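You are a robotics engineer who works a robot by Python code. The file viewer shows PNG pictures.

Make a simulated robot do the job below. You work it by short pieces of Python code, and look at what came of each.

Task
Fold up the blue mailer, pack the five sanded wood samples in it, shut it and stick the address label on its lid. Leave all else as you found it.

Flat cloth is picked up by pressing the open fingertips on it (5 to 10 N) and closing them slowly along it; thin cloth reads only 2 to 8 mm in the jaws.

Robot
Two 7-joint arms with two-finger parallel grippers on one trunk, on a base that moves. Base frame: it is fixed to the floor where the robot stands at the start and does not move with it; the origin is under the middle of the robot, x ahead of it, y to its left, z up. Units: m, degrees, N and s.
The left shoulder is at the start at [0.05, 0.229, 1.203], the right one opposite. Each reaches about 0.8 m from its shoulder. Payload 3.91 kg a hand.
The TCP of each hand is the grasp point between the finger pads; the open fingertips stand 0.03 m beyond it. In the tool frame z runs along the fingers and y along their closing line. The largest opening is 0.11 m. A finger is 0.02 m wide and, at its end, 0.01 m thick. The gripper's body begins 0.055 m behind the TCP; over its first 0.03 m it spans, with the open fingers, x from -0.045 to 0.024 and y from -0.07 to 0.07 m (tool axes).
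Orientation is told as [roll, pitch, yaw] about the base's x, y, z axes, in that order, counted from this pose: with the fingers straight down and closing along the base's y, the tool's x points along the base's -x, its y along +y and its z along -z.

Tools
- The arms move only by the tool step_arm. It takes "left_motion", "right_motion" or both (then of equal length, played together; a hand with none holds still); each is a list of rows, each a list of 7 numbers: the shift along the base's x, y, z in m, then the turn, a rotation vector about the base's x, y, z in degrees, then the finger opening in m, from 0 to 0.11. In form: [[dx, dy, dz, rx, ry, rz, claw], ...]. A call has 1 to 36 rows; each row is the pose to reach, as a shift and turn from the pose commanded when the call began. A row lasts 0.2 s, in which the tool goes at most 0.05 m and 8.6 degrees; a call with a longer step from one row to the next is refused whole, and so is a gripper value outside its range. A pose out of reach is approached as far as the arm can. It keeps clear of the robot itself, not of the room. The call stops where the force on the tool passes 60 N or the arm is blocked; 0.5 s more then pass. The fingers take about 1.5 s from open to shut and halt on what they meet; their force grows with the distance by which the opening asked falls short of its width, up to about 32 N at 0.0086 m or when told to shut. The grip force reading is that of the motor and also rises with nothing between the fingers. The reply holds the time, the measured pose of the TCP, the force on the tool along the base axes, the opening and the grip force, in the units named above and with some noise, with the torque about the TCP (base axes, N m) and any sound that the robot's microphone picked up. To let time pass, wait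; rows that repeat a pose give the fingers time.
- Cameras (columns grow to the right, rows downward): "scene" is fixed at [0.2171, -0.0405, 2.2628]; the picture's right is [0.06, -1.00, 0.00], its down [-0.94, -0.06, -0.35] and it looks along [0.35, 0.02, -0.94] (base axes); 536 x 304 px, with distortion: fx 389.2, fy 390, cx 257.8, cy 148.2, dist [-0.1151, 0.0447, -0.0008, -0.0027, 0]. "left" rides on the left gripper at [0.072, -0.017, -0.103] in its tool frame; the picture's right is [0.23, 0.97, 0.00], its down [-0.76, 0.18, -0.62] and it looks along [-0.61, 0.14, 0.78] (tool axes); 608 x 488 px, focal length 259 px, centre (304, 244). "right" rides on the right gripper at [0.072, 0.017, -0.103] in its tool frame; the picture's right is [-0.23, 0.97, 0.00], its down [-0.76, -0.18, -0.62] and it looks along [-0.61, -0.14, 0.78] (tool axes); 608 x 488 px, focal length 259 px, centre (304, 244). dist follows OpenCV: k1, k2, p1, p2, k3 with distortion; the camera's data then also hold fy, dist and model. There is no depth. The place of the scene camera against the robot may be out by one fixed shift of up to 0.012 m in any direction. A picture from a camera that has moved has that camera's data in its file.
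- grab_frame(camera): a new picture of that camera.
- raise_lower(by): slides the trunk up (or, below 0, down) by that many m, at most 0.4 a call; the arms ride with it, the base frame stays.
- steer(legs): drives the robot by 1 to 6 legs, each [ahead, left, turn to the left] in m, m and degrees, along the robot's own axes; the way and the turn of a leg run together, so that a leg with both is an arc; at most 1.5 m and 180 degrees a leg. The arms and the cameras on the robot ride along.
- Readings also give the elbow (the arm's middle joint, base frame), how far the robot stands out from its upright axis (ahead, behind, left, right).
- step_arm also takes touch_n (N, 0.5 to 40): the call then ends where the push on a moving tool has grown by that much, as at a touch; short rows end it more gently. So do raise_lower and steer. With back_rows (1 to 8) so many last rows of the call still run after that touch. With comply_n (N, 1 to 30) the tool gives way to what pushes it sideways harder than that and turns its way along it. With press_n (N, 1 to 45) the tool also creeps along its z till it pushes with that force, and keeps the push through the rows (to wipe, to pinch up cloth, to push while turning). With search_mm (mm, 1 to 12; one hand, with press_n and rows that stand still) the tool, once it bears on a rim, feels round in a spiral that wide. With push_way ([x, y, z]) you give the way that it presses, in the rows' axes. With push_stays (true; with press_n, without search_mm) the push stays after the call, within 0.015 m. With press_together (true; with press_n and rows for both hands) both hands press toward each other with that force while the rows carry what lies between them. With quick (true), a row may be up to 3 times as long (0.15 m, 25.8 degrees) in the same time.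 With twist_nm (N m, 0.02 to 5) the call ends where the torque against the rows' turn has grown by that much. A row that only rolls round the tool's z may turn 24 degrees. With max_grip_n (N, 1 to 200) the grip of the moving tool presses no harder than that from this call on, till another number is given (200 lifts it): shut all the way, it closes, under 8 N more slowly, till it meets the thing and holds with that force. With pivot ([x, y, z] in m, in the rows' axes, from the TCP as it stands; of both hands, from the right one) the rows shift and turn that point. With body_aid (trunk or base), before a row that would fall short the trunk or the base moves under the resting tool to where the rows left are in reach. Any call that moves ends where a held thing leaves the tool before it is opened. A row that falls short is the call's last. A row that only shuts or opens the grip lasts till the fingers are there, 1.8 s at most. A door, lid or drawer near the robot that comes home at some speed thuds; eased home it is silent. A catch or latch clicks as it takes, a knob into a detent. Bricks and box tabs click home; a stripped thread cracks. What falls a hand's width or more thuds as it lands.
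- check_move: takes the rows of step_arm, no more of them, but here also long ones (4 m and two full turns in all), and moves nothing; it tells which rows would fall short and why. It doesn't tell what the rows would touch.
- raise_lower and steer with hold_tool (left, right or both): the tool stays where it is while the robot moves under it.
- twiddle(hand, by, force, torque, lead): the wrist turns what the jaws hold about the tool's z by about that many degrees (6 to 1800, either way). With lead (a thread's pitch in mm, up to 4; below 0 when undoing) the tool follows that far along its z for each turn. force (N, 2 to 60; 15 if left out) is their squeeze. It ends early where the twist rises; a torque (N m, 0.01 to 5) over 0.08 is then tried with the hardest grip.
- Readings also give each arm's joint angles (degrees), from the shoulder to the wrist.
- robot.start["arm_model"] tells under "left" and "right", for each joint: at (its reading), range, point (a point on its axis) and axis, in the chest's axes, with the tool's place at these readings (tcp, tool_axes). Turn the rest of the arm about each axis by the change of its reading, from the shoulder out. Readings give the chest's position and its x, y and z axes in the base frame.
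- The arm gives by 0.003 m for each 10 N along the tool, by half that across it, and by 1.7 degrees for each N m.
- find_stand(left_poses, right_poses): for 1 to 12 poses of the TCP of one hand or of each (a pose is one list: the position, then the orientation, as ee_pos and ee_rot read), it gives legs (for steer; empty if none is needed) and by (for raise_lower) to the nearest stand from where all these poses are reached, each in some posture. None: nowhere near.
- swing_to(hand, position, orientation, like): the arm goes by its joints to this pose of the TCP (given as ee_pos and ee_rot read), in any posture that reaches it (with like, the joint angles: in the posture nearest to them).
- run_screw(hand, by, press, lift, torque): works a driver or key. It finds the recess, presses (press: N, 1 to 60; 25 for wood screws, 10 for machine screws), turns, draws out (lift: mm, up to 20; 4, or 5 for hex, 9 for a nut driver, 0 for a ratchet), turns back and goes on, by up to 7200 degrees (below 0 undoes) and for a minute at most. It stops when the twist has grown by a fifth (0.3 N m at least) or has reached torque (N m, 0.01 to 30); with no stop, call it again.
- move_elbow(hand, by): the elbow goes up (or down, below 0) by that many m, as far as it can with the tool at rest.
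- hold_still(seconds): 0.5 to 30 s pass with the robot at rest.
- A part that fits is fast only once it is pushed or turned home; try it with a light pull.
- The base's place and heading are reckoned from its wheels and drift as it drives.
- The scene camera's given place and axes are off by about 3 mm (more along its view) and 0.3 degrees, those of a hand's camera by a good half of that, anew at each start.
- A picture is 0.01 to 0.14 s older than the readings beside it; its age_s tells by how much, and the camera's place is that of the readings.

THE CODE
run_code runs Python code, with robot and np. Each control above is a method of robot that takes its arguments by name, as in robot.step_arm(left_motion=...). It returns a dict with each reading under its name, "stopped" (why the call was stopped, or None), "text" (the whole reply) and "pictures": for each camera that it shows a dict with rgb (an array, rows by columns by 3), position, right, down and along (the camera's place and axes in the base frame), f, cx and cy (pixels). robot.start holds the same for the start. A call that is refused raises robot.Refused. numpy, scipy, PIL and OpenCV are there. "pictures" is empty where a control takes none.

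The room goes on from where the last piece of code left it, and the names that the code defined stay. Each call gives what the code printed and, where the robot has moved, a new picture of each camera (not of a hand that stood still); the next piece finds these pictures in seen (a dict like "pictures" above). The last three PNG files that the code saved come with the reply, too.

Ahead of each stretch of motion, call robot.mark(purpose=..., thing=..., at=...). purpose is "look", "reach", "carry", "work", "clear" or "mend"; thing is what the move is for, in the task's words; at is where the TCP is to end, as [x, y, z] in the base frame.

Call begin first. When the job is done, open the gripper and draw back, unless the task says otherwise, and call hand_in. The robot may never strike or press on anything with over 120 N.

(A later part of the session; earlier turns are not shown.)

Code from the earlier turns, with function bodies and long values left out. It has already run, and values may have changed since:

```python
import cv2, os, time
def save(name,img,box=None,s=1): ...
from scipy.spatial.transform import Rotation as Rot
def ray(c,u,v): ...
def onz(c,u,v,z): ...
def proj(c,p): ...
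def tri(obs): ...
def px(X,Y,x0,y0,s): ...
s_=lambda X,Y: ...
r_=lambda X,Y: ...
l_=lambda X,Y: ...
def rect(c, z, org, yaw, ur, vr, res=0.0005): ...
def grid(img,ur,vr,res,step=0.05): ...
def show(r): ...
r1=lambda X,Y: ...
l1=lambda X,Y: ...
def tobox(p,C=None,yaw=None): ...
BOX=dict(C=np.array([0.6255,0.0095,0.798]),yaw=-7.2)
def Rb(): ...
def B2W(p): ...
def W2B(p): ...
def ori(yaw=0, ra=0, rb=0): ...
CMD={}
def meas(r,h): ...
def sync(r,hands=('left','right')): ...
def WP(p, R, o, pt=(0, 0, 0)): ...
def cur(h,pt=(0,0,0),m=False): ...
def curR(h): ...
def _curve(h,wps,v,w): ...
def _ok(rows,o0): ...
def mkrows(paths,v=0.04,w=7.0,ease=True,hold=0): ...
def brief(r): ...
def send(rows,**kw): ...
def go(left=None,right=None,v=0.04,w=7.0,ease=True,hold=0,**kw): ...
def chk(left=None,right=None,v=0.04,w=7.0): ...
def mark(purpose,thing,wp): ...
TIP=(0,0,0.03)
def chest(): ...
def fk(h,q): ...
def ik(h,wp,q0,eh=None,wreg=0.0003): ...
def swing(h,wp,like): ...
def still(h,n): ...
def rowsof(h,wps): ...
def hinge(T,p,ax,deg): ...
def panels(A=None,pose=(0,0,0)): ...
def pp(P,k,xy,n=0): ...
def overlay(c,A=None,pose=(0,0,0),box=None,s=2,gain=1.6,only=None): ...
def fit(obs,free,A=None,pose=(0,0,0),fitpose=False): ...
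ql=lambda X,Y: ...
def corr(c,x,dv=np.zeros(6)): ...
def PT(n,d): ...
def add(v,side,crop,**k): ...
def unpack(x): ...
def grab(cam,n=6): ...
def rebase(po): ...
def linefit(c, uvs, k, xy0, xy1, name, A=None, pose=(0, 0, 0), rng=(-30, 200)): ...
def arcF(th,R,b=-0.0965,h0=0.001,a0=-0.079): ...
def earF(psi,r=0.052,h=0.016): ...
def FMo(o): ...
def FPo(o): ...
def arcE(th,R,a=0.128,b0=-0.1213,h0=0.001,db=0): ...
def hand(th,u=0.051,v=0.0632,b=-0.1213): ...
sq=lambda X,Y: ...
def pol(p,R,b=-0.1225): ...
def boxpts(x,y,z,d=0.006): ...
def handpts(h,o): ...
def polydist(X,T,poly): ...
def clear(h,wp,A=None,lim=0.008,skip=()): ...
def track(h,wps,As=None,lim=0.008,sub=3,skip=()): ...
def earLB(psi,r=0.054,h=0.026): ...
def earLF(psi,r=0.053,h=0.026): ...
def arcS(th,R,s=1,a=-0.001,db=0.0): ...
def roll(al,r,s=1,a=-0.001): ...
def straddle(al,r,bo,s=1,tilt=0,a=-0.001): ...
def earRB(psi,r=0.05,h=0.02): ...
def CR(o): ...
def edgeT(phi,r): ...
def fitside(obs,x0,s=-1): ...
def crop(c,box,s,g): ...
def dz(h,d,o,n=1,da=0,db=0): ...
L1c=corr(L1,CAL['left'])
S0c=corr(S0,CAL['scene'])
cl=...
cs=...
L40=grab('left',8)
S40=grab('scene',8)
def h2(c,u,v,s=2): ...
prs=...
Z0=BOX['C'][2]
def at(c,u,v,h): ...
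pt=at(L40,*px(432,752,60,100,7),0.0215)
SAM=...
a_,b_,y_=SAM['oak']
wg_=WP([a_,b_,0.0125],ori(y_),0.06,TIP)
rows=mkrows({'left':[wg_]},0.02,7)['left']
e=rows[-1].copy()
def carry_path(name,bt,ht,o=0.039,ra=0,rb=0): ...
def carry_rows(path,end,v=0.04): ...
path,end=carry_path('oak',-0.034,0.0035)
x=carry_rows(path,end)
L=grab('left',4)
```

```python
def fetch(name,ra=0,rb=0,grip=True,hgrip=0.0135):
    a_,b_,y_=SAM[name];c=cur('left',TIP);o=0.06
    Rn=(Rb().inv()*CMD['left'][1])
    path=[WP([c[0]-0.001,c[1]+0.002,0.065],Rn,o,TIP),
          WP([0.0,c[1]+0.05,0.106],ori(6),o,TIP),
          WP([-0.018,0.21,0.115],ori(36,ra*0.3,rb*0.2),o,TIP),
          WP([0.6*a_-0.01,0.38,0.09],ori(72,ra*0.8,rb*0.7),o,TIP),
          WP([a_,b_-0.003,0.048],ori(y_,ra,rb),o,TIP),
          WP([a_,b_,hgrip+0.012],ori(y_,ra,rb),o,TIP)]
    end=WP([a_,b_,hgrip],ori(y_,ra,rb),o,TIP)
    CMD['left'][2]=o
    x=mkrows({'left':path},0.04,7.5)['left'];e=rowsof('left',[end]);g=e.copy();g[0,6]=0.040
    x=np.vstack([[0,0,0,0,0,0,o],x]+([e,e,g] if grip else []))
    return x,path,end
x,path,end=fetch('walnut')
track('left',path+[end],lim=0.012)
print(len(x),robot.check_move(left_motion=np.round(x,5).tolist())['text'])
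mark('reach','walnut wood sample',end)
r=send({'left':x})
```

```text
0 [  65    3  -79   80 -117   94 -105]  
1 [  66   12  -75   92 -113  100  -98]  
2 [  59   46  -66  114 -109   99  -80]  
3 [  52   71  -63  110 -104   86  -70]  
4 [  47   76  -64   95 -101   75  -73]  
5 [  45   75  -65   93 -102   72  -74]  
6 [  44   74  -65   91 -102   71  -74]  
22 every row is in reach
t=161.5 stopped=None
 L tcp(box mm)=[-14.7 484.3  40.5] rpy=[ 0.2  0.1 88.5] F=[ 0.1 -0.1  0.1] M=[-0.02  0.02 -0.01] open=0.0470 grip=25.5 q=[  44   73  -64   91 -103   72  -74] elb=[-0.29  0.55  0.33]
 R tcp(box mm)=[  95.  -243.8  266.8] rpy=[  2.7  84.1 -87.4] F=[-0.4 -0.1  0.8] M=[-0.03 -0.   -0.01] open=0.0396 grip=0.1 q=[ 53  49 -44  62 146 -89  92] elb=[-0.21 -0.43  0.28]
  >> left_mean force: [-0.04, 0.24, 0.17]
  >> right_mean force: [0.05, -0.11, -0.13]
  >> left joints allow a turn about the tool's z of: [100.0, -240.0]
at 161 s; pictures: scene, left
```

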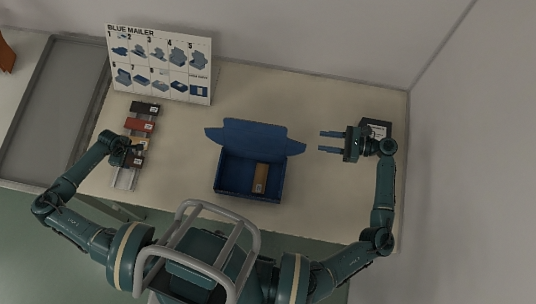

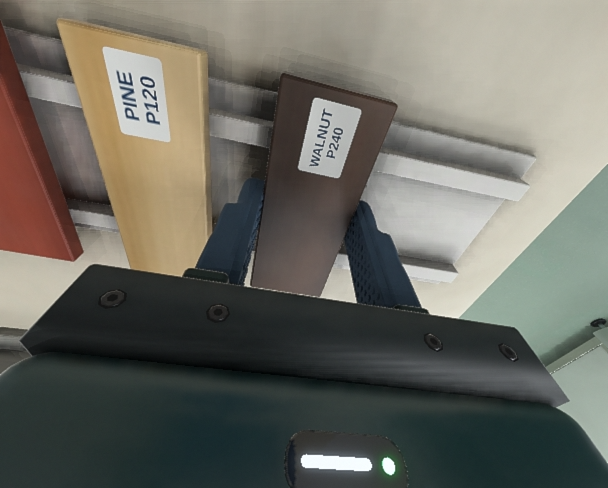

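```python
path,end=carry_path('walnut',0.034,0.005,o=0.040)
x=carry_rows(path,end)
mark('carry','walnut wood sample',end)
r=send({'left':x})
L41=grab('left',3);save('l.png',overlay(L41,gain=2,s=1))
if r['stopped'] is None and r['left_opening']>0.044:
    x,path,end=fetch('pine',hgrip=0.0145)
    mark('reach','pine wood sample',end)
    r=send({'left':x})
```

```text
t=165.5 stopped=None
 L tcp(box mm)=[ 5.3 33.8 34.7] rpy=[-0.1 -0.3  0.2] F=[ 0.3 -0.6  2.6] M=[ 0.05  0.03 -0.03] open=0.0470 grip=25.1 q=[  60   14  -83   85 -120   87 -108] elb=[-0.11  0.31  0.25]
 R tcp(box mm)=[  94.7 -243.9  267.2] rpy=[  3.1  84.2 -87. ] F=[-0.7 -0.3 -0.5] M=[ 0.02 -0.01  0.04] open=0.0396 grip=0.0 q=[ 53  49 -44  62 146 -89  92] elb=[-0.21 -0.43  0.28]
  >> left joints allow a turn about the tool's z of: [70.0, -300.0]
t=170.6 stopped=None
 L tcp(box mm)=[ 61.8 483.7  43.4] rpy=[ 0.  -0.2 90.2] F=[ 0.3 -0.3  0.5] M=[-0.01  0.01 -0.04] open=0.0469 grip=25.7 q=[  51   59  -62   72 -106   78  -79] elb=[-0.23  0.52  0.3 ]
 R tcp(box mm)=[  95.  -243.8  266.9] rpy=[  2.8  84.2 -87.2] F=[ 0.1 -0.1  0.9] M=[ 0.   -0.02 -0.01] open=0.0396 grip=0.1 q=[ 53  49 -44  62 146 -89  92] elb=[-0.21 -0.42  0.29]
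  >> left_mean force: [0.02, 0.09, 0.18]
  >> right_mean force: [0.26, -0.05, 0.07]
  >> left joints allow a turn about the tool's z of: [90.0, -250.0]
at 171 s; pictures: scene, left, l.png
```

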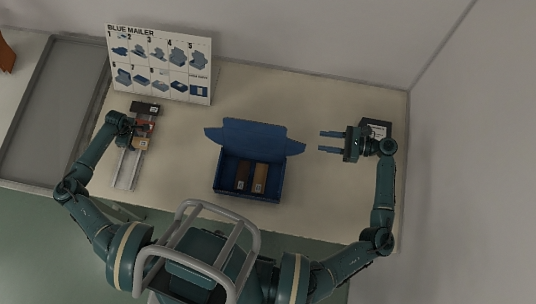

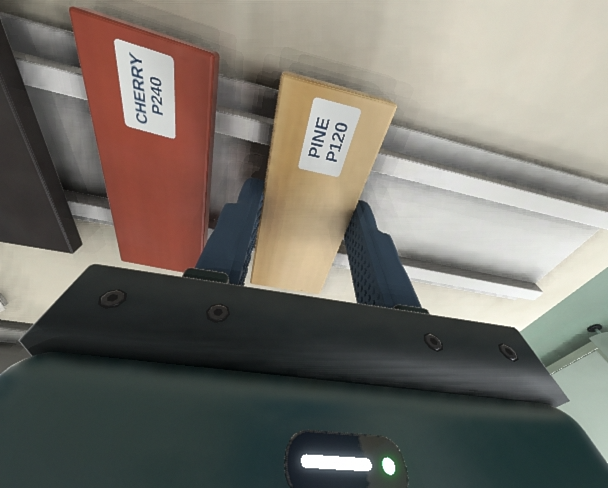

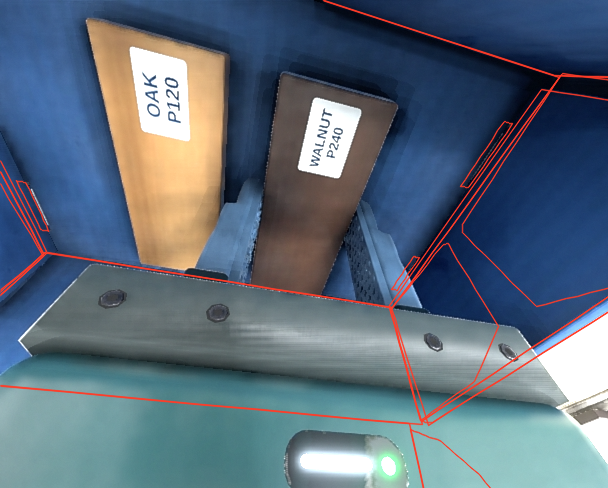

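```python
path,end=carry_path('pine',-0.034,0.015,o=0.040)
x=carry_rows(path,end)
mark('carry','pine wood sample',end)
r=send({'left':x})
L42=grab('left',3);save('l.png',overlay(L42,gain=2,s=1))
if r['stopped'] is None and r['left_opening']>0.044:
    x,path,end=fetch('cherry',hgrip=0.0145)
    t=robot.check_move(left_motion=np.round(x,5).tolist())['text'];print(t)
    if 'every row' in t:
        mark('reach','cherry wood sample',end)
        r=send({'left':x})
```

```text
t=174.8 stopped=None
 L tcp(box mm)=[  5.8 -35.1  43.8] rpy=[ 0.3 -0.3  0.5] F=[ 0.9 -0.2  1.9] M=[0.1  0.02 0.01] open=0.0469 grip=24.8 q=[  62    1  -84   74 -118   87 -106] elb=[-0.1   0.24  0.26]
 R tcp(box mm)=[  94.8 -243.7  267.1] rpy=[  2.9  84.1 -87. ] F=[-0.6  0.5 -0.4] M=[-0.01 -0.01  0.  ] open=0.0396 grip=0.0 q=[ 53  49 -44  62 146 -89  92] elb=[-0.21 -0.42  0.28]
  >> left joints allow a turn about the tool's z of: [70.0, -300.0]
every row is in reach
t=180.6 stopped=None
 L tcp(box mm)=[138.9 482.7  41.4] rpy=[ 0.2 -0.2 87.9] F=[-0.4  1.2 -0.4] M=[-0.02  0.02 -0.03] open=0.0469 grip=25.4 q=[  61   42  -63   43 -110   79  -94] elb=[-0.15  0.46  0.3 ]
 R tcp(box mm)=[  95.  -243.8  266.8] rpy=[  2.7  84.1 -87.3] F=[ 0.  -0.1  0.1] M=[-0.    0.01  0.01] open=0.0396 grip=0.1 q=[ 53  49 -44  62 146 -89  92] elb=[-0.21 -0.42  0.28]
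  >> left_mean force: [0.04, 0.14, -0.18]
  >> right_mean force: [-0.02, 0.07, -0.09]
  >> left joints allow a turn about the tool's z of: [80.0, -270.0]
at 181 s; pictures: scene, left, l.png
```

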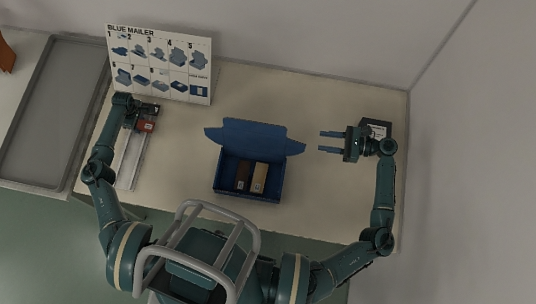

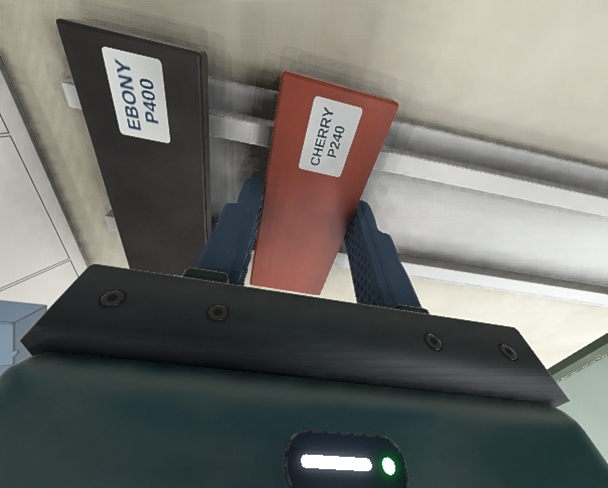

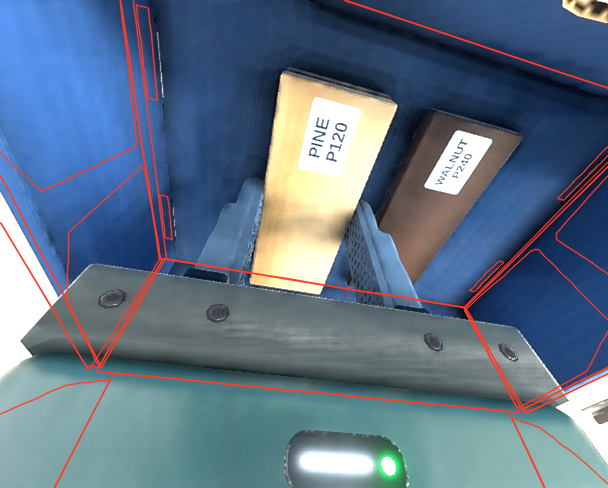

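```python
L43=grab('left',6)
for uv in [(56,19),(201,53),(131,268),(286,72),(398,103)]: print(np.round(at(L43,*uv,0.0215),4))
path,end=carry_path('cherry',0.035,0.015,o=0.040)
x=carry_rows(path,end)
mark('carry','cherry wood sample',end)
r=send({'left':x})
L44=grab('left',6);save('l.png',overlay(L44,gain=2,s=2))
for (ra,rb) in [(10,-8),(15,-6),(20,-5),(20,-6),(25,-4),(15,-8),(10,-10),(0,-12)]:
    w_=WP([0.214,0.483,0.013],ori(90,ra,rb),0.06,TIP)
    print(ra,rb,robot.check_move(left_motion=np.round(rowsof('left',[WP([0,0.1,0.13],ori(10),0.06,TIP),w_]),4).tolist())['text'][:110])
```

```text
[0.2359 0.4228 0.0215]
[0.1884 0.4232 0.0215]
[0.237  0.5415 0.0215]
[0.1575 0.4231 0.0215]
[0.1122 0.425  0.0215]
t=184.6 stopped=None
 L tcp(box mm)=[ 5.7 34.6 43.5] rpy=[-0.2 -0.1  0.4] F=[-0.8 -1.1  4.6] M=[0.08 0.02 0.06] open=0.0469 grip=24.3 q=[  60   14  -82   86 -119   88 -108] elb=[-0.11  0.31  0.26]
 R tcp(box mm)=[  94.6 -243.9  267.1] rpy=[  3.   84.1 -86.9] F=[-0.6  0.  -0.2] M=[ 0.01  0.   -0.01] open=0.0396 grip=0.0 q=[ 53  49 -44  62 146 -89  92] elb=[-0.2  -0.43  0.29]
  >> left joints allow a turn about the tool's z of: [70.0, -310.0]
10 -8 every row is in reach
15 -6 left hand would fall short: row 2 (row 2: the arm is stretched; short by 0.004 m and 1.0 degrees; the last pos
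20 -5 left hand would fall short: row 2 (row 2: the arm is stretched; short by 0.005 m and 1.0 degrees; the last pos
20 -6 every row is in reach
25 -4 left hand would fall short: row 2 (row 2: the arm is stretched; short by 0.007 m and 1.0 degrees; the last pos
15 -8 every row is in reach
10 -10 every row is in reach
0 -12 every row is in reach
at 185 s; pictures: scene, left, l.png
```

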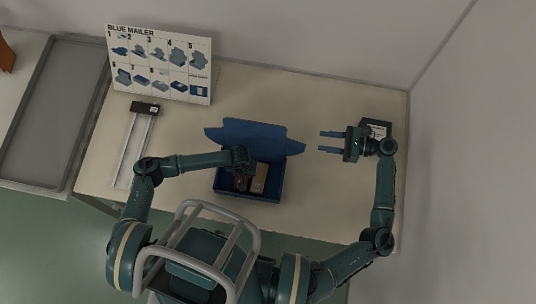

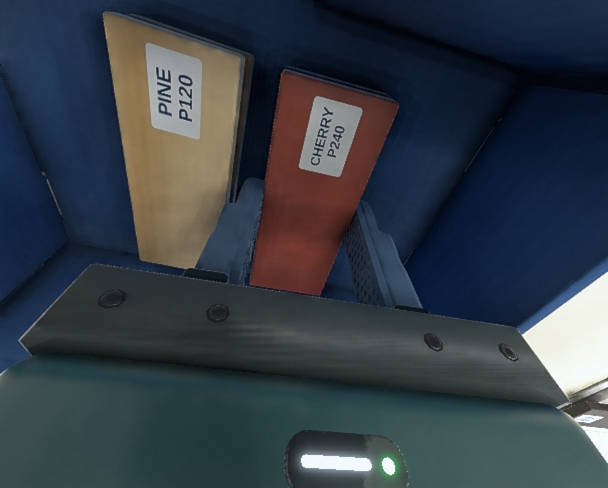

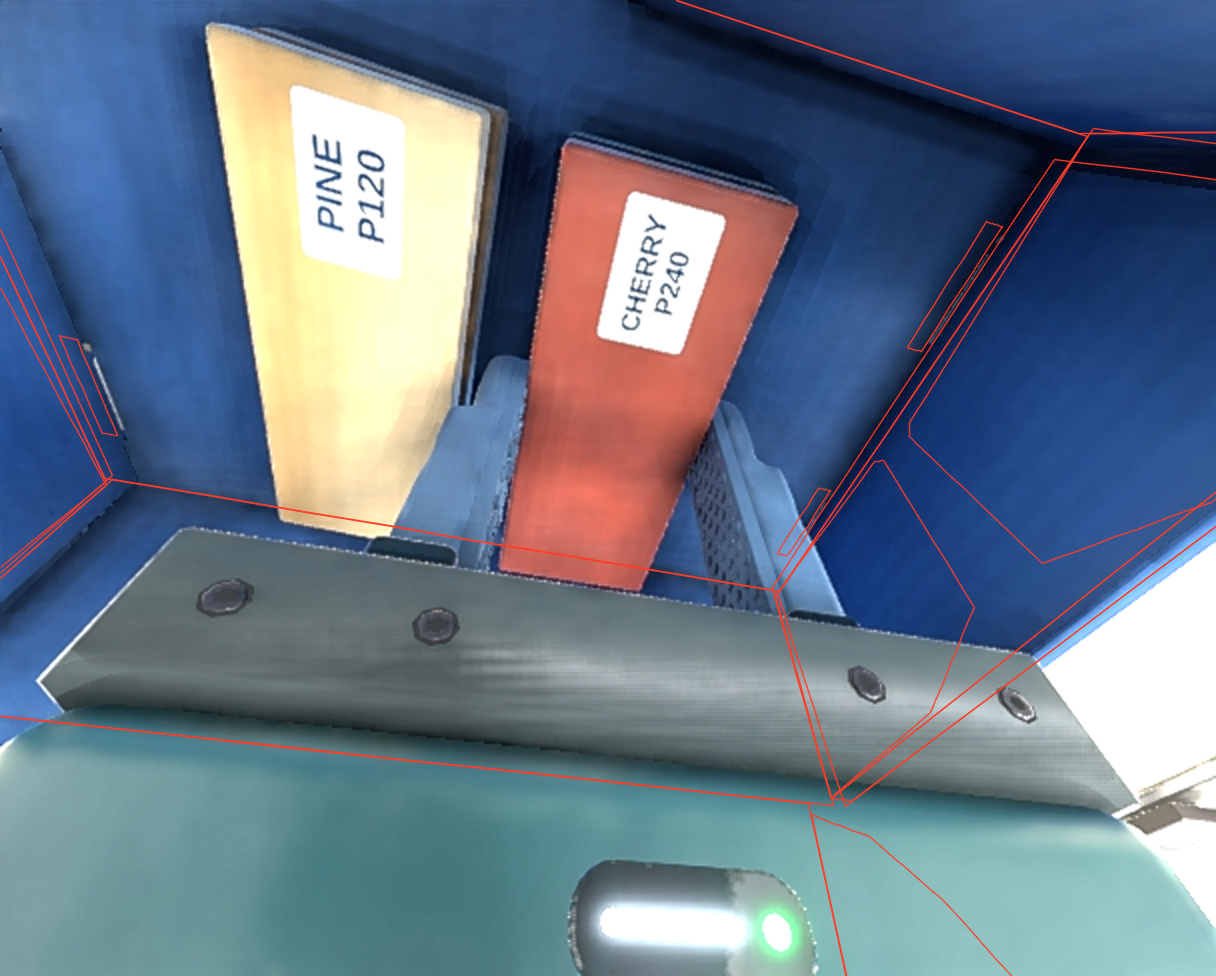

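```python
SAM['ebony']=(0.214,0.483,89.6)
def fetch(name,ra=0,rb=0,hgrip=0.0135):
    a_,b_,y_=SAM[name];c=cur('left',TIP);o=0.058
    Rn=(Rb().inv()*CMD['left'][1])
    path=[WP(c+[0,0,0.03],Rn,o,TIP),WP([c[0]-0.001,c[1]+0.003,0.08],Rn,o,TIP),
          WP([0.0,c[1]+0.055,0.108],ori(8),o,TIP),
          WP([-0.012,0.21,0.115],ori(36,ra*0.3,rb*0.2),o,TIP),
          WP([0.6*a_-0.01,0.38,0.09],ori(72,ra*0.8,rb*0.7),o,TIP),
          WP([a_-0.004,b_-0.006,0.048],ori(y_,ra,rb),o,TIP),
          WP([a_-0.001,b_-0.002,hgrip+0.012],ori(y_,ra,rb),o,TIP)]
    end=WP([a_,b_,hgrip],ori(y_,ra,rb),o,TIP)
    CMD['left'][2]=o
    x=mkrows({'left':path},0.04,7.5)['left'];e=rowsof('left',[end]);g=e.copy();g[0,6]=0.040
    return np.vstack([[0,0,0,0,0,0,o],x,e,e,g]),path,end
x,path,end=fetch('ebony',14,-8.5,0.014)
t=robot.check_move(left_motion=np.round(x,5).tolist())['text'];print(len(x),t)
if 'every row' in t:
    mark('reach','ebony wood sample',end)
    r=send({'left':x})
    L45=grab('left',6);save('l.png',L45['rgb']*1.4,None,2)
```

```text
22 every row is in reach
t=190.1 stopped=None
 L tcp(box mm)=[210.2 474.7  41.1] rpy=[ -8.4 -13.9  92.1] F=[-0.3 -0.1  1.5] M=[ 0.03  0.05 -0.02] open=0.0479 grip=25.0 q=[  68   26  -67   20 -124   67  -91] elb=[-0.1   0.38  0.3 ]
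 R tcp(box mm)=[  94.9 -243.9  266.9] rpy=[  2.8  84.1 -87.2] F=[ 0.4 -0.3  0. ] M=[-0.02 -0.01 -0.03] open=0.0396 grip=0.1 q=[ 53  49 -44  62 146 -89  92] elb=[-0.2  -0.43  0.29]
  >> left_mean force: [-0.68, -0.1, 1.71]
  >> right_mean force: [0.01, 0.3, 0.04]
  >> left joints allow a turn about the tool's z of: [80.0, -260.0]
at 190 s; pictures: scene, left, l.png
```

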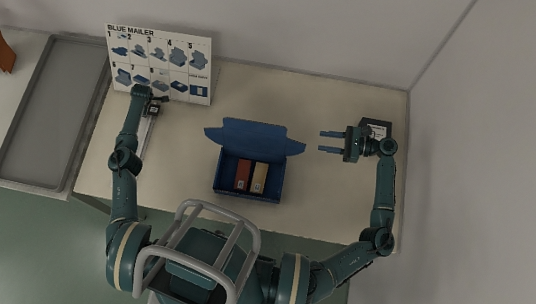

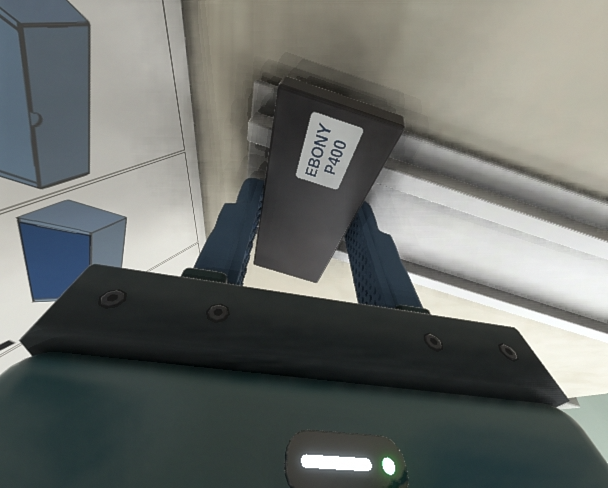

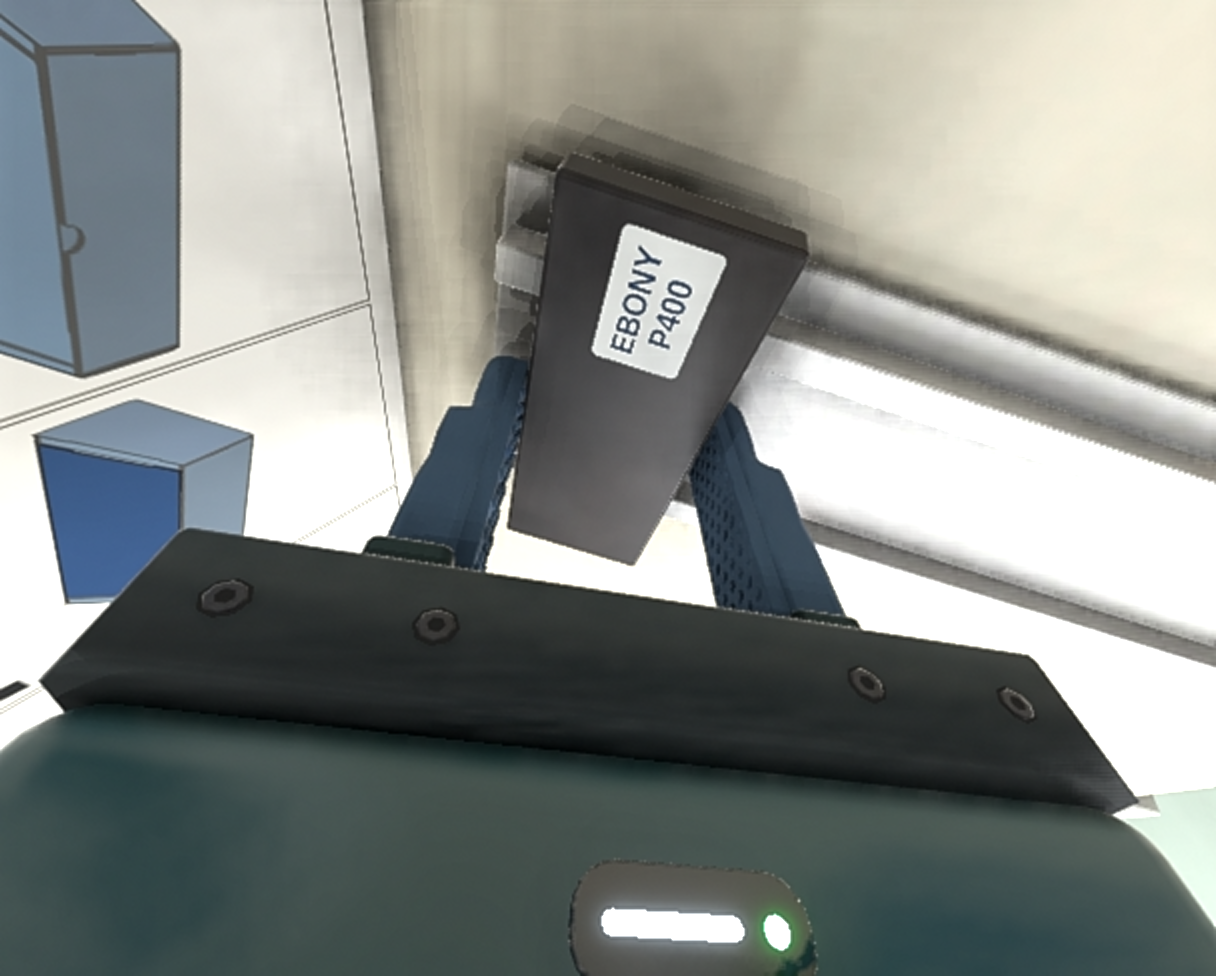

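```python
S45=grab('scene',16);R45=grab('right',8)
save('s.png',overlay(S45,box=(195,110,315,210),s=9,gain=2.2))
save('s2.png',crop(S45,(195,110,315,210),9,2.4))
save('r.png',overlay(R45,box=(180,20,380,300),s=4,gain=1.6))
```

```text
at 190 s; pictures: s.png, s2.png, r.png
```

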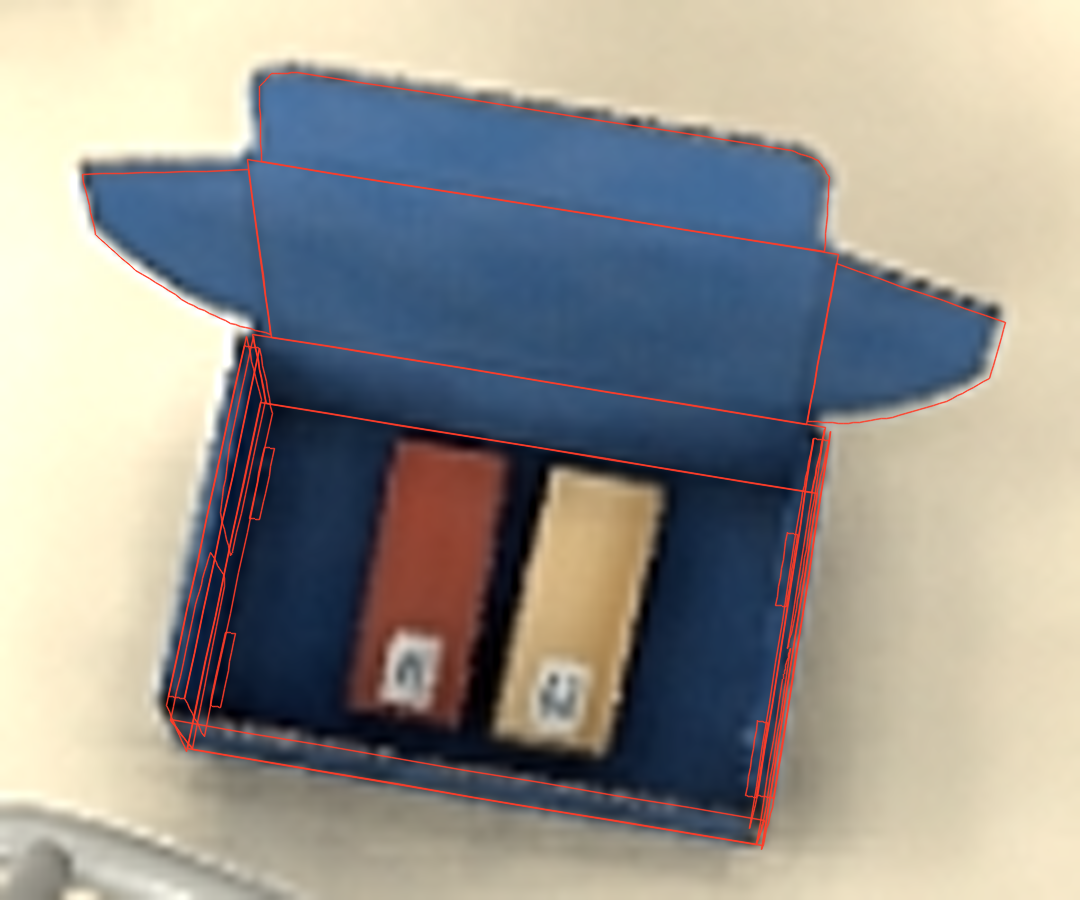

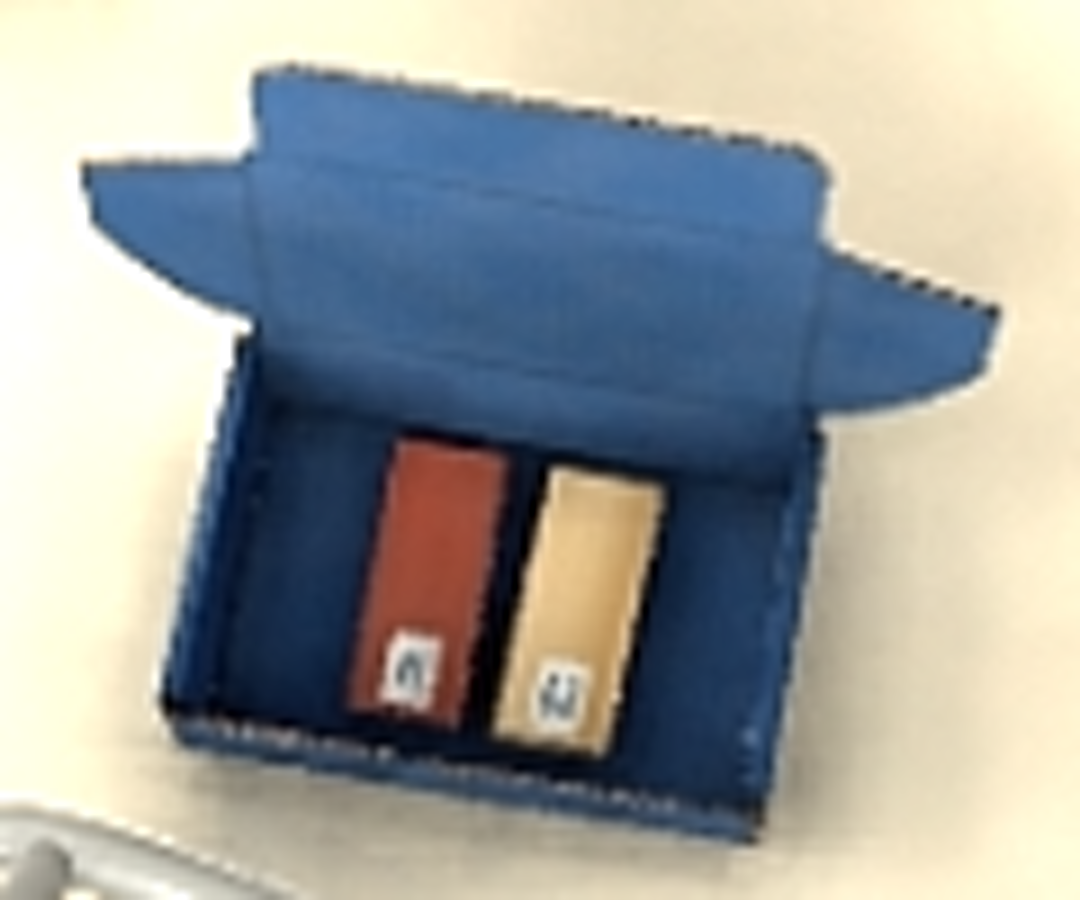

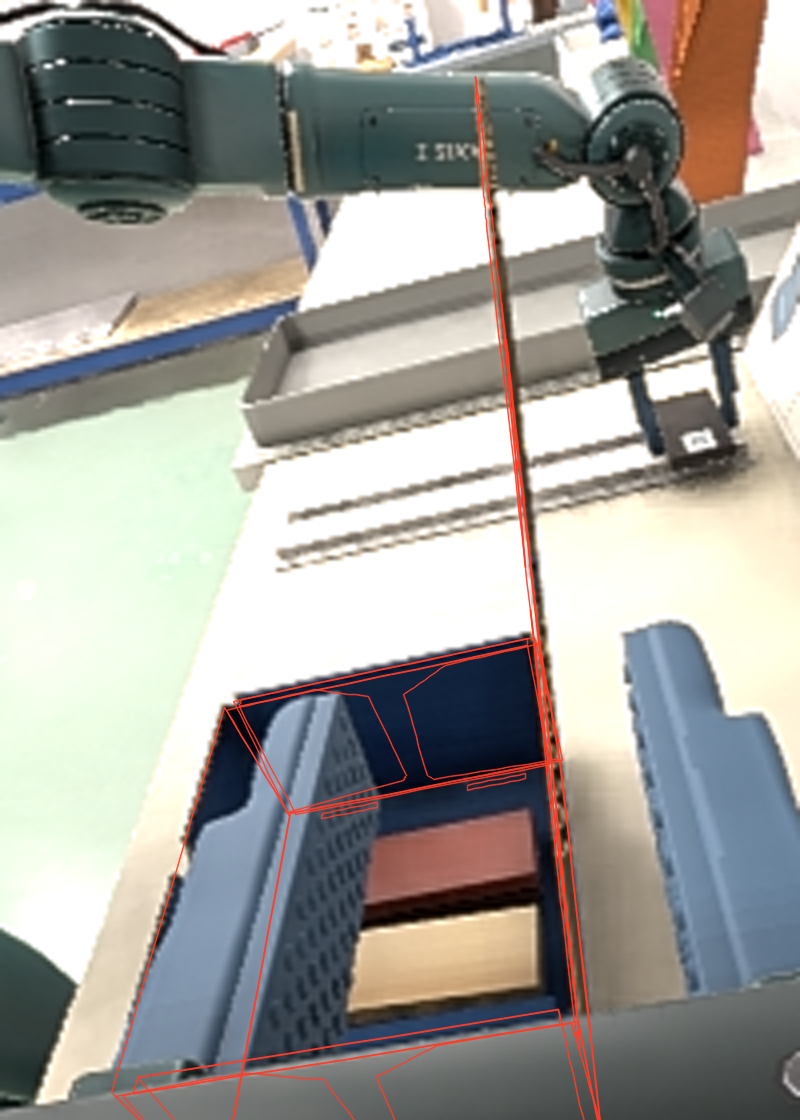

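```python
Q=np.array([at(S45,*px(X,Y,195,110,9),0.021) for X,Y in [(398,439),(508,457),(458,726),(346,706)]]);cc=Q.mean(0);print(np.round(cc,4))
Rp=ori(89.6,14,-8.5)
def ry(y): return Rot.from_euler('z',y-89.6,degrees=True)*Rp
o=0.040;bt=cc[1]+0.002;at_=cc[0]
path=[WP([0.208,0.476,0.045],ry(89.6),o,TIP),WP([0.11,0.37,0.10],ry(70),o,TIP),WP([-0.005,0.22,0.125],ry(36),o,TIP),WP([0.002,bt+0.05,0.115],ry(6),o,TIP),WP([at_-0.001,bt+0.003,0.08],ry(0),o,TIP),WP([at_,bt,0.036],ry(0),o,TIP)]
end=WP([at_,bt,0.024],ry(0),o,TIP)
track('left',path+[end],lim=0.02)
x=carry_rows(path,end);t=robot.check_move(left_motion=np.round(x,5).tolist())['text'];print(len(x),t)
```

```text
[0.0058 0.0345 0.021 ]
0 [  68   34  -67   37 -124   74  -84]  0.3:f+/table 18
1 [  62   53  -68   93 -122   86  -71]  
2 [  62   52  -72  125 -122   92  -73]  
3 [  66   32  -78  115 -123   88  -92]  
4 [  64   24  -82  108 -126   84  -97]  
5 [  60   23  -85  103 -131   79  -97]  
6 [  59   23  -86  102 -132   78  -98]  0.3:body/FL 20,body/OL 19,body/TL 17,body/IL 17 | 0.7:f+/base 20,body/FL 16,body/OL 15,body/TL 13,body/IL 13 | 1.0:f+/table 17,f+/base 16,body/FL 12,body/OL 12,body/TL 9,body/IL 9
18 every row is in reach
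at 190 s; pictures: scene
```

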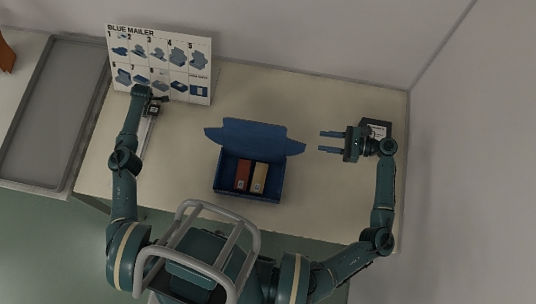

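```python
end=WP([at_,bt,0.0245],ry(0),o,TIP);x=carry_rows(path,end)
mark('carry','ebony wood sample',end)
r=send({'left':x})
L46=grab('left',8);save('l.png',overlay(L46,gain=2,s=2))
R46=grab('right',8);save('r.png',crop(R46,(220,150,360,300),6,1.8))
```

```text
t=194.1 stopped=None
 L tcp(box mm)=[-0.3 40.7 51.6] rpy=[ -8.8 -14.    2.4] F=[ 0.1  0.6 -0.5] M=[0.01 0.01 0.  ] open=0.0479 grip=24.6 q=[  58   22  -85  102 -133   78  -98] elb=[-0.12  0.36  0.25]
 R tcp(box mm)=[  95.  -243.8  266.9] rpy=[  2.7  84.1 -87.2] F=[-0.8 -1.1  0.7] M=[0.02 0.01 0.03] open=0.0396 grip=0.0 q=[ 53  49 -44  62 146 -89  92] elb=[-0.2  -0.43  0.29]
  >> left joints allow a turn about the tool's z of: [110.0, -300.0]
at 194 s; pictures: scene, left, l.png, r.png
```

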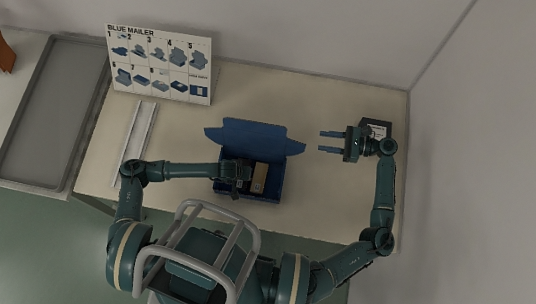

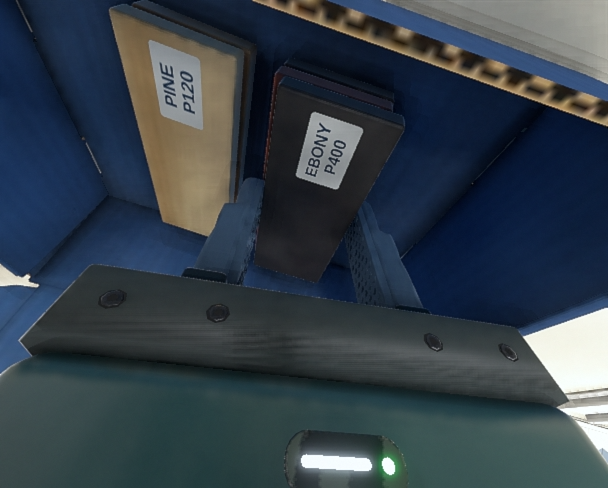

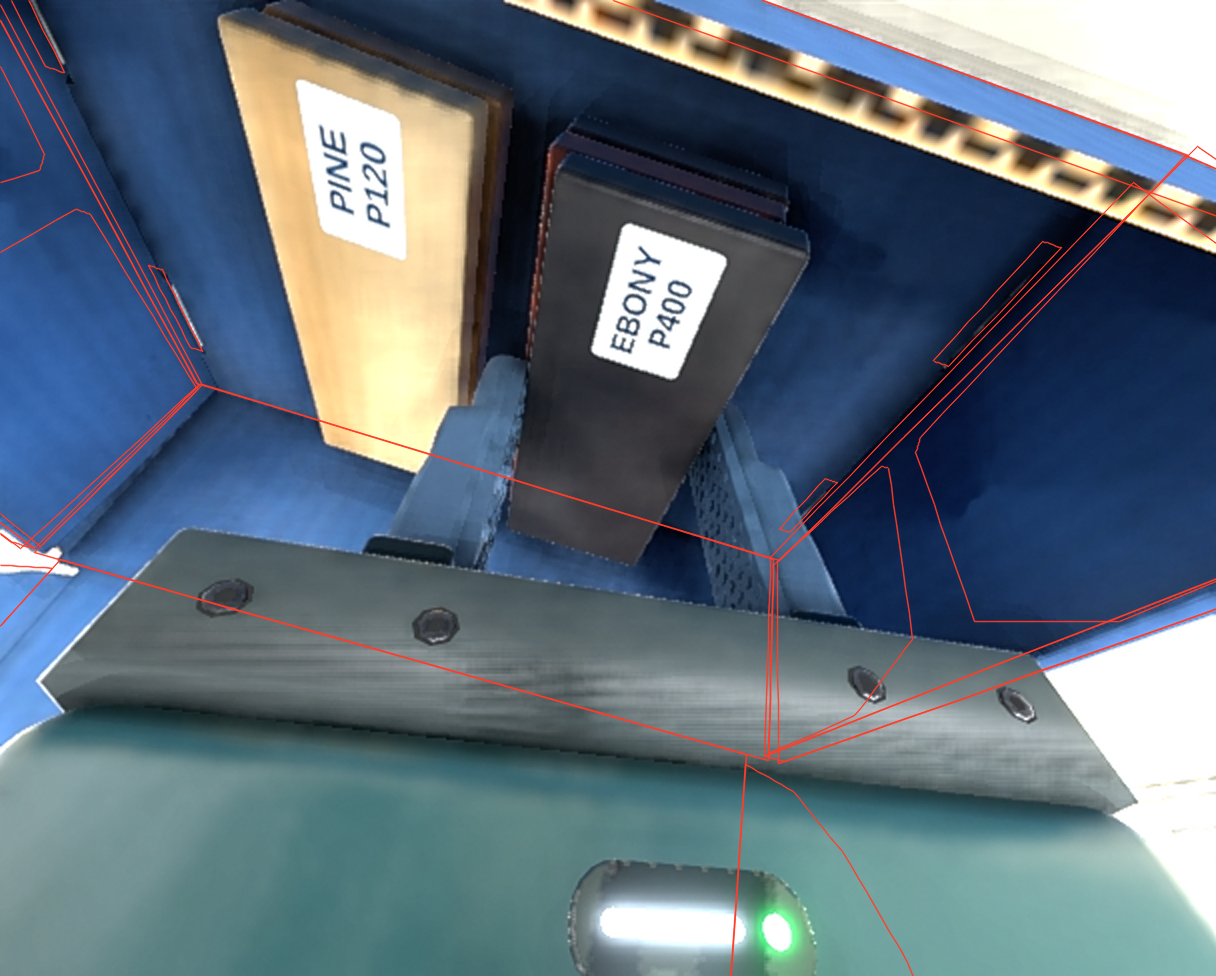

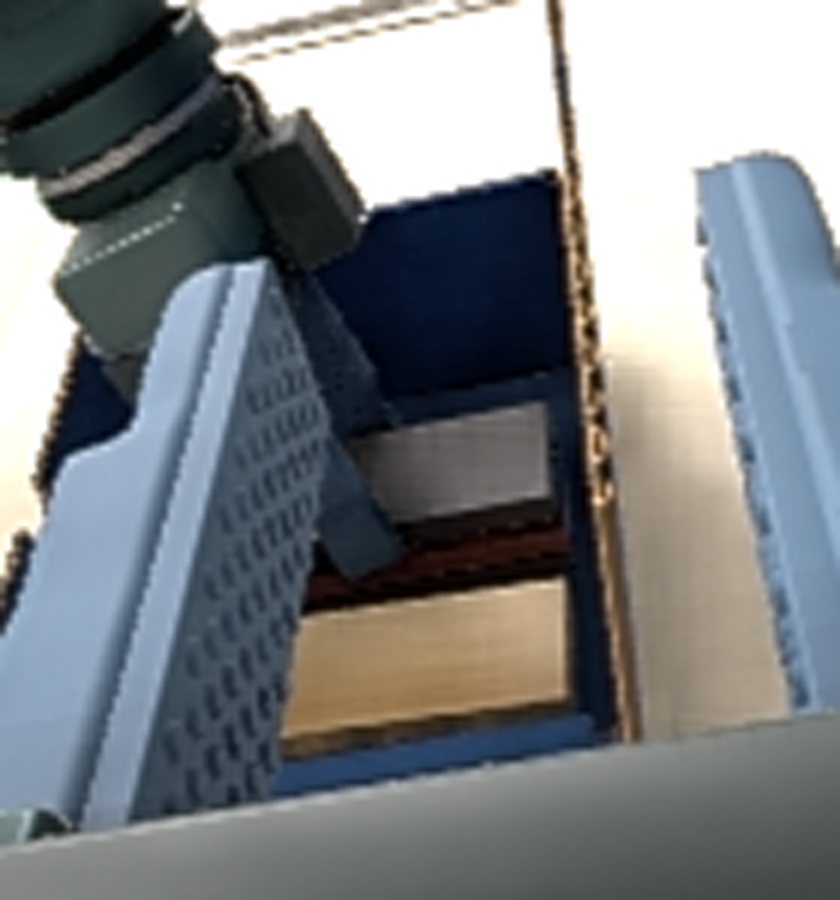

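```python
def blueness(c): 
    im=c['rgb'];return ((im[...,0]+im[...,1])/2).astype(np.float32)
A_=blueness(S40)[110:210,195:315];B_=blueness(S45)[110:210,195:315]
m=np.ones(A_.shape,np.uint8);m[42:88,32:80]=0
for name,mm in (('all',m),('lower',m*(np.arange(100)[:,None]>48).astype(np.uint8)),('lid',m*(np.arange(100)[:,None]<40).astype(np.uint8))):
    W=np.eye(2,3,dtype=np.float32)
    cc_,W=cv2.findTransformECC(A_,B_,W,cv2.MOTION_EUCLIDEAN,(3,200,1e-6),mm,3)
    out=[]
    for P_ in ([0,0.12,0.06],[0,-0.12,0.06]) if name!='lid' else ([0.1,0.12,0.25],[0.1,-0.12,0.25]):
        uv=proj(S40,B2W(np.array(P_)))[0]-[195,110];uv2=W@np.r_[uv,1]+[195,110]
        out.append(np.round((at(S45,*uv2,P_[2])-P_)*1000,1))
    print(name,round(cc_,3),out)
save('r.png',crop(R45,(270,20,350,130),10,1.3))
```

```text
all 0.992 [array([-0. ,  2.5, -0. ]), array([ 0.3,  2.5, -0. ])]
lower 0.989 [array([-0.9,  3.1, -0. ]), array([ 1.7,  3.1, -0. ])]
lid 0.995 [array([-0. ,  2.1, -0. ]), array([ 0.2,  2.1, -0. ])]
at 194 s; pictures: r.png
```

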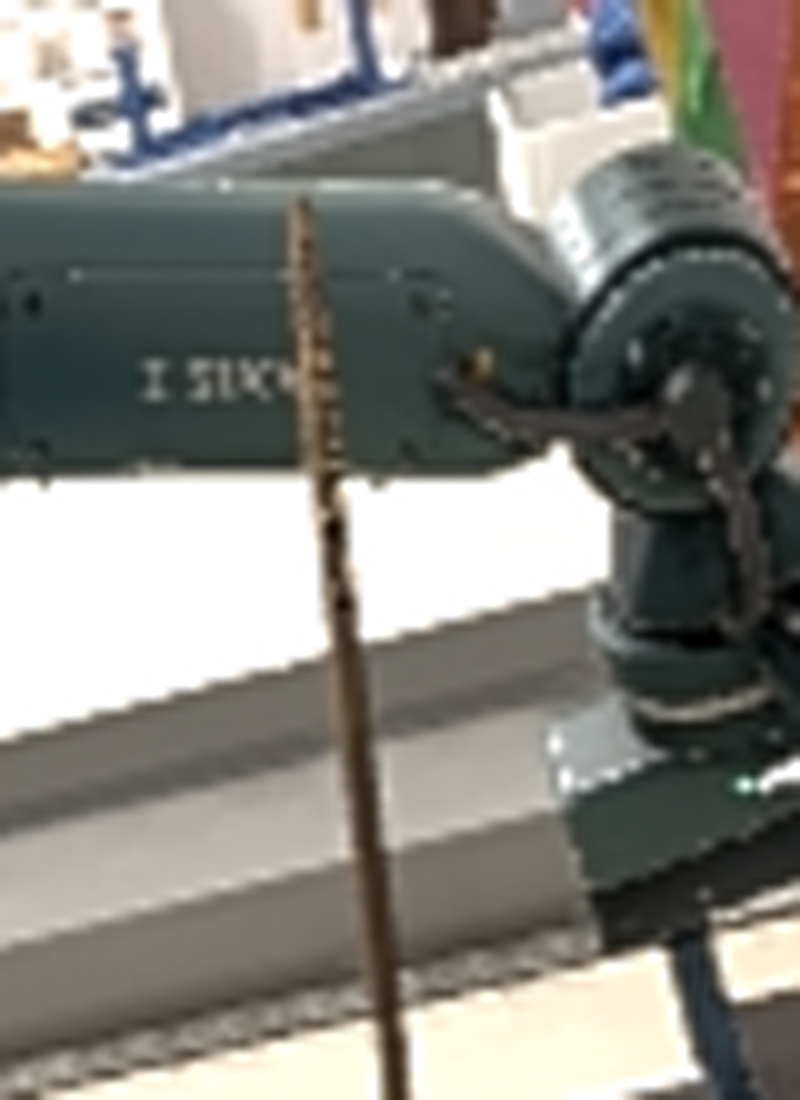

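```python
rebase((0.0005,0.0028,0.35))
pts=[px(302,200,270,20,10),px(333,520,270,20,10),px(362,800,270,20,10),px(393,1090,270,20,10)]
for (u,v),bb in zip(pts,(0.09,-0.108,-0.108,-0.108)):
    o_,d_=ray(R45,u,v);o_=W2B(o_);d_=Rb().inv().apply(d_);print(np.round(o_+d_*(bb-o_[1])/d_[1],4))
for lid in (-3,-4):
    P=panels({'lid':lid});print(lid,np.round(pp(P,'K',[(0.3118,-0.108),(0.3848,-0.108),(0.3848,0.108)]),4),np.round(pp(P,'WR',[(0.1572+0.095,-0.1814)]),4),np.round(pp(P,'lid',[(0.1572,0)]),4))
save('r.png',overlay(R45,{'lid':-3.5},box=(180,20,380,300),s=4,gain=1.6))
save('s.png',overlay(S45,{'lid':-3.5},box=(195,110,315,210),s=9,gain=2.2))
save('l.png',overlay(L46,{'lid':-3.5},gain=2.2))
```

```text
{'C': array([0.6276, 0.0121, 0.799 ]), 'yaw': np.float64(-5.905328441932509)}
[0.1057 0.09   0.3044]
[ 0.1047 -0.108   0.3056]
[ 0.1027 -0.108   0.286 ]
[ 0.1003 -0.108   0.2627]
-3 [[ 0.0972 -0.108   0.2335]
 [ 0.1042 -0.108   0.3062]
 [ 0.1042  0.108   0.3062]] [[ 0.0915 -0.1814  0.1742]] [[0.0824 0.     0.0796]]
-4 [[ 0.0999 -0.108   0.2332]
 [ 0.1082 -0.108   0.3058]
 [ 0.1082  0.108   0.3058]] [[ 0.0932 -0.1814  0.174 ]] [[0.0824 0.     0.0796]]
at 194 s; pictures: r.png, s.png, l.png
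```

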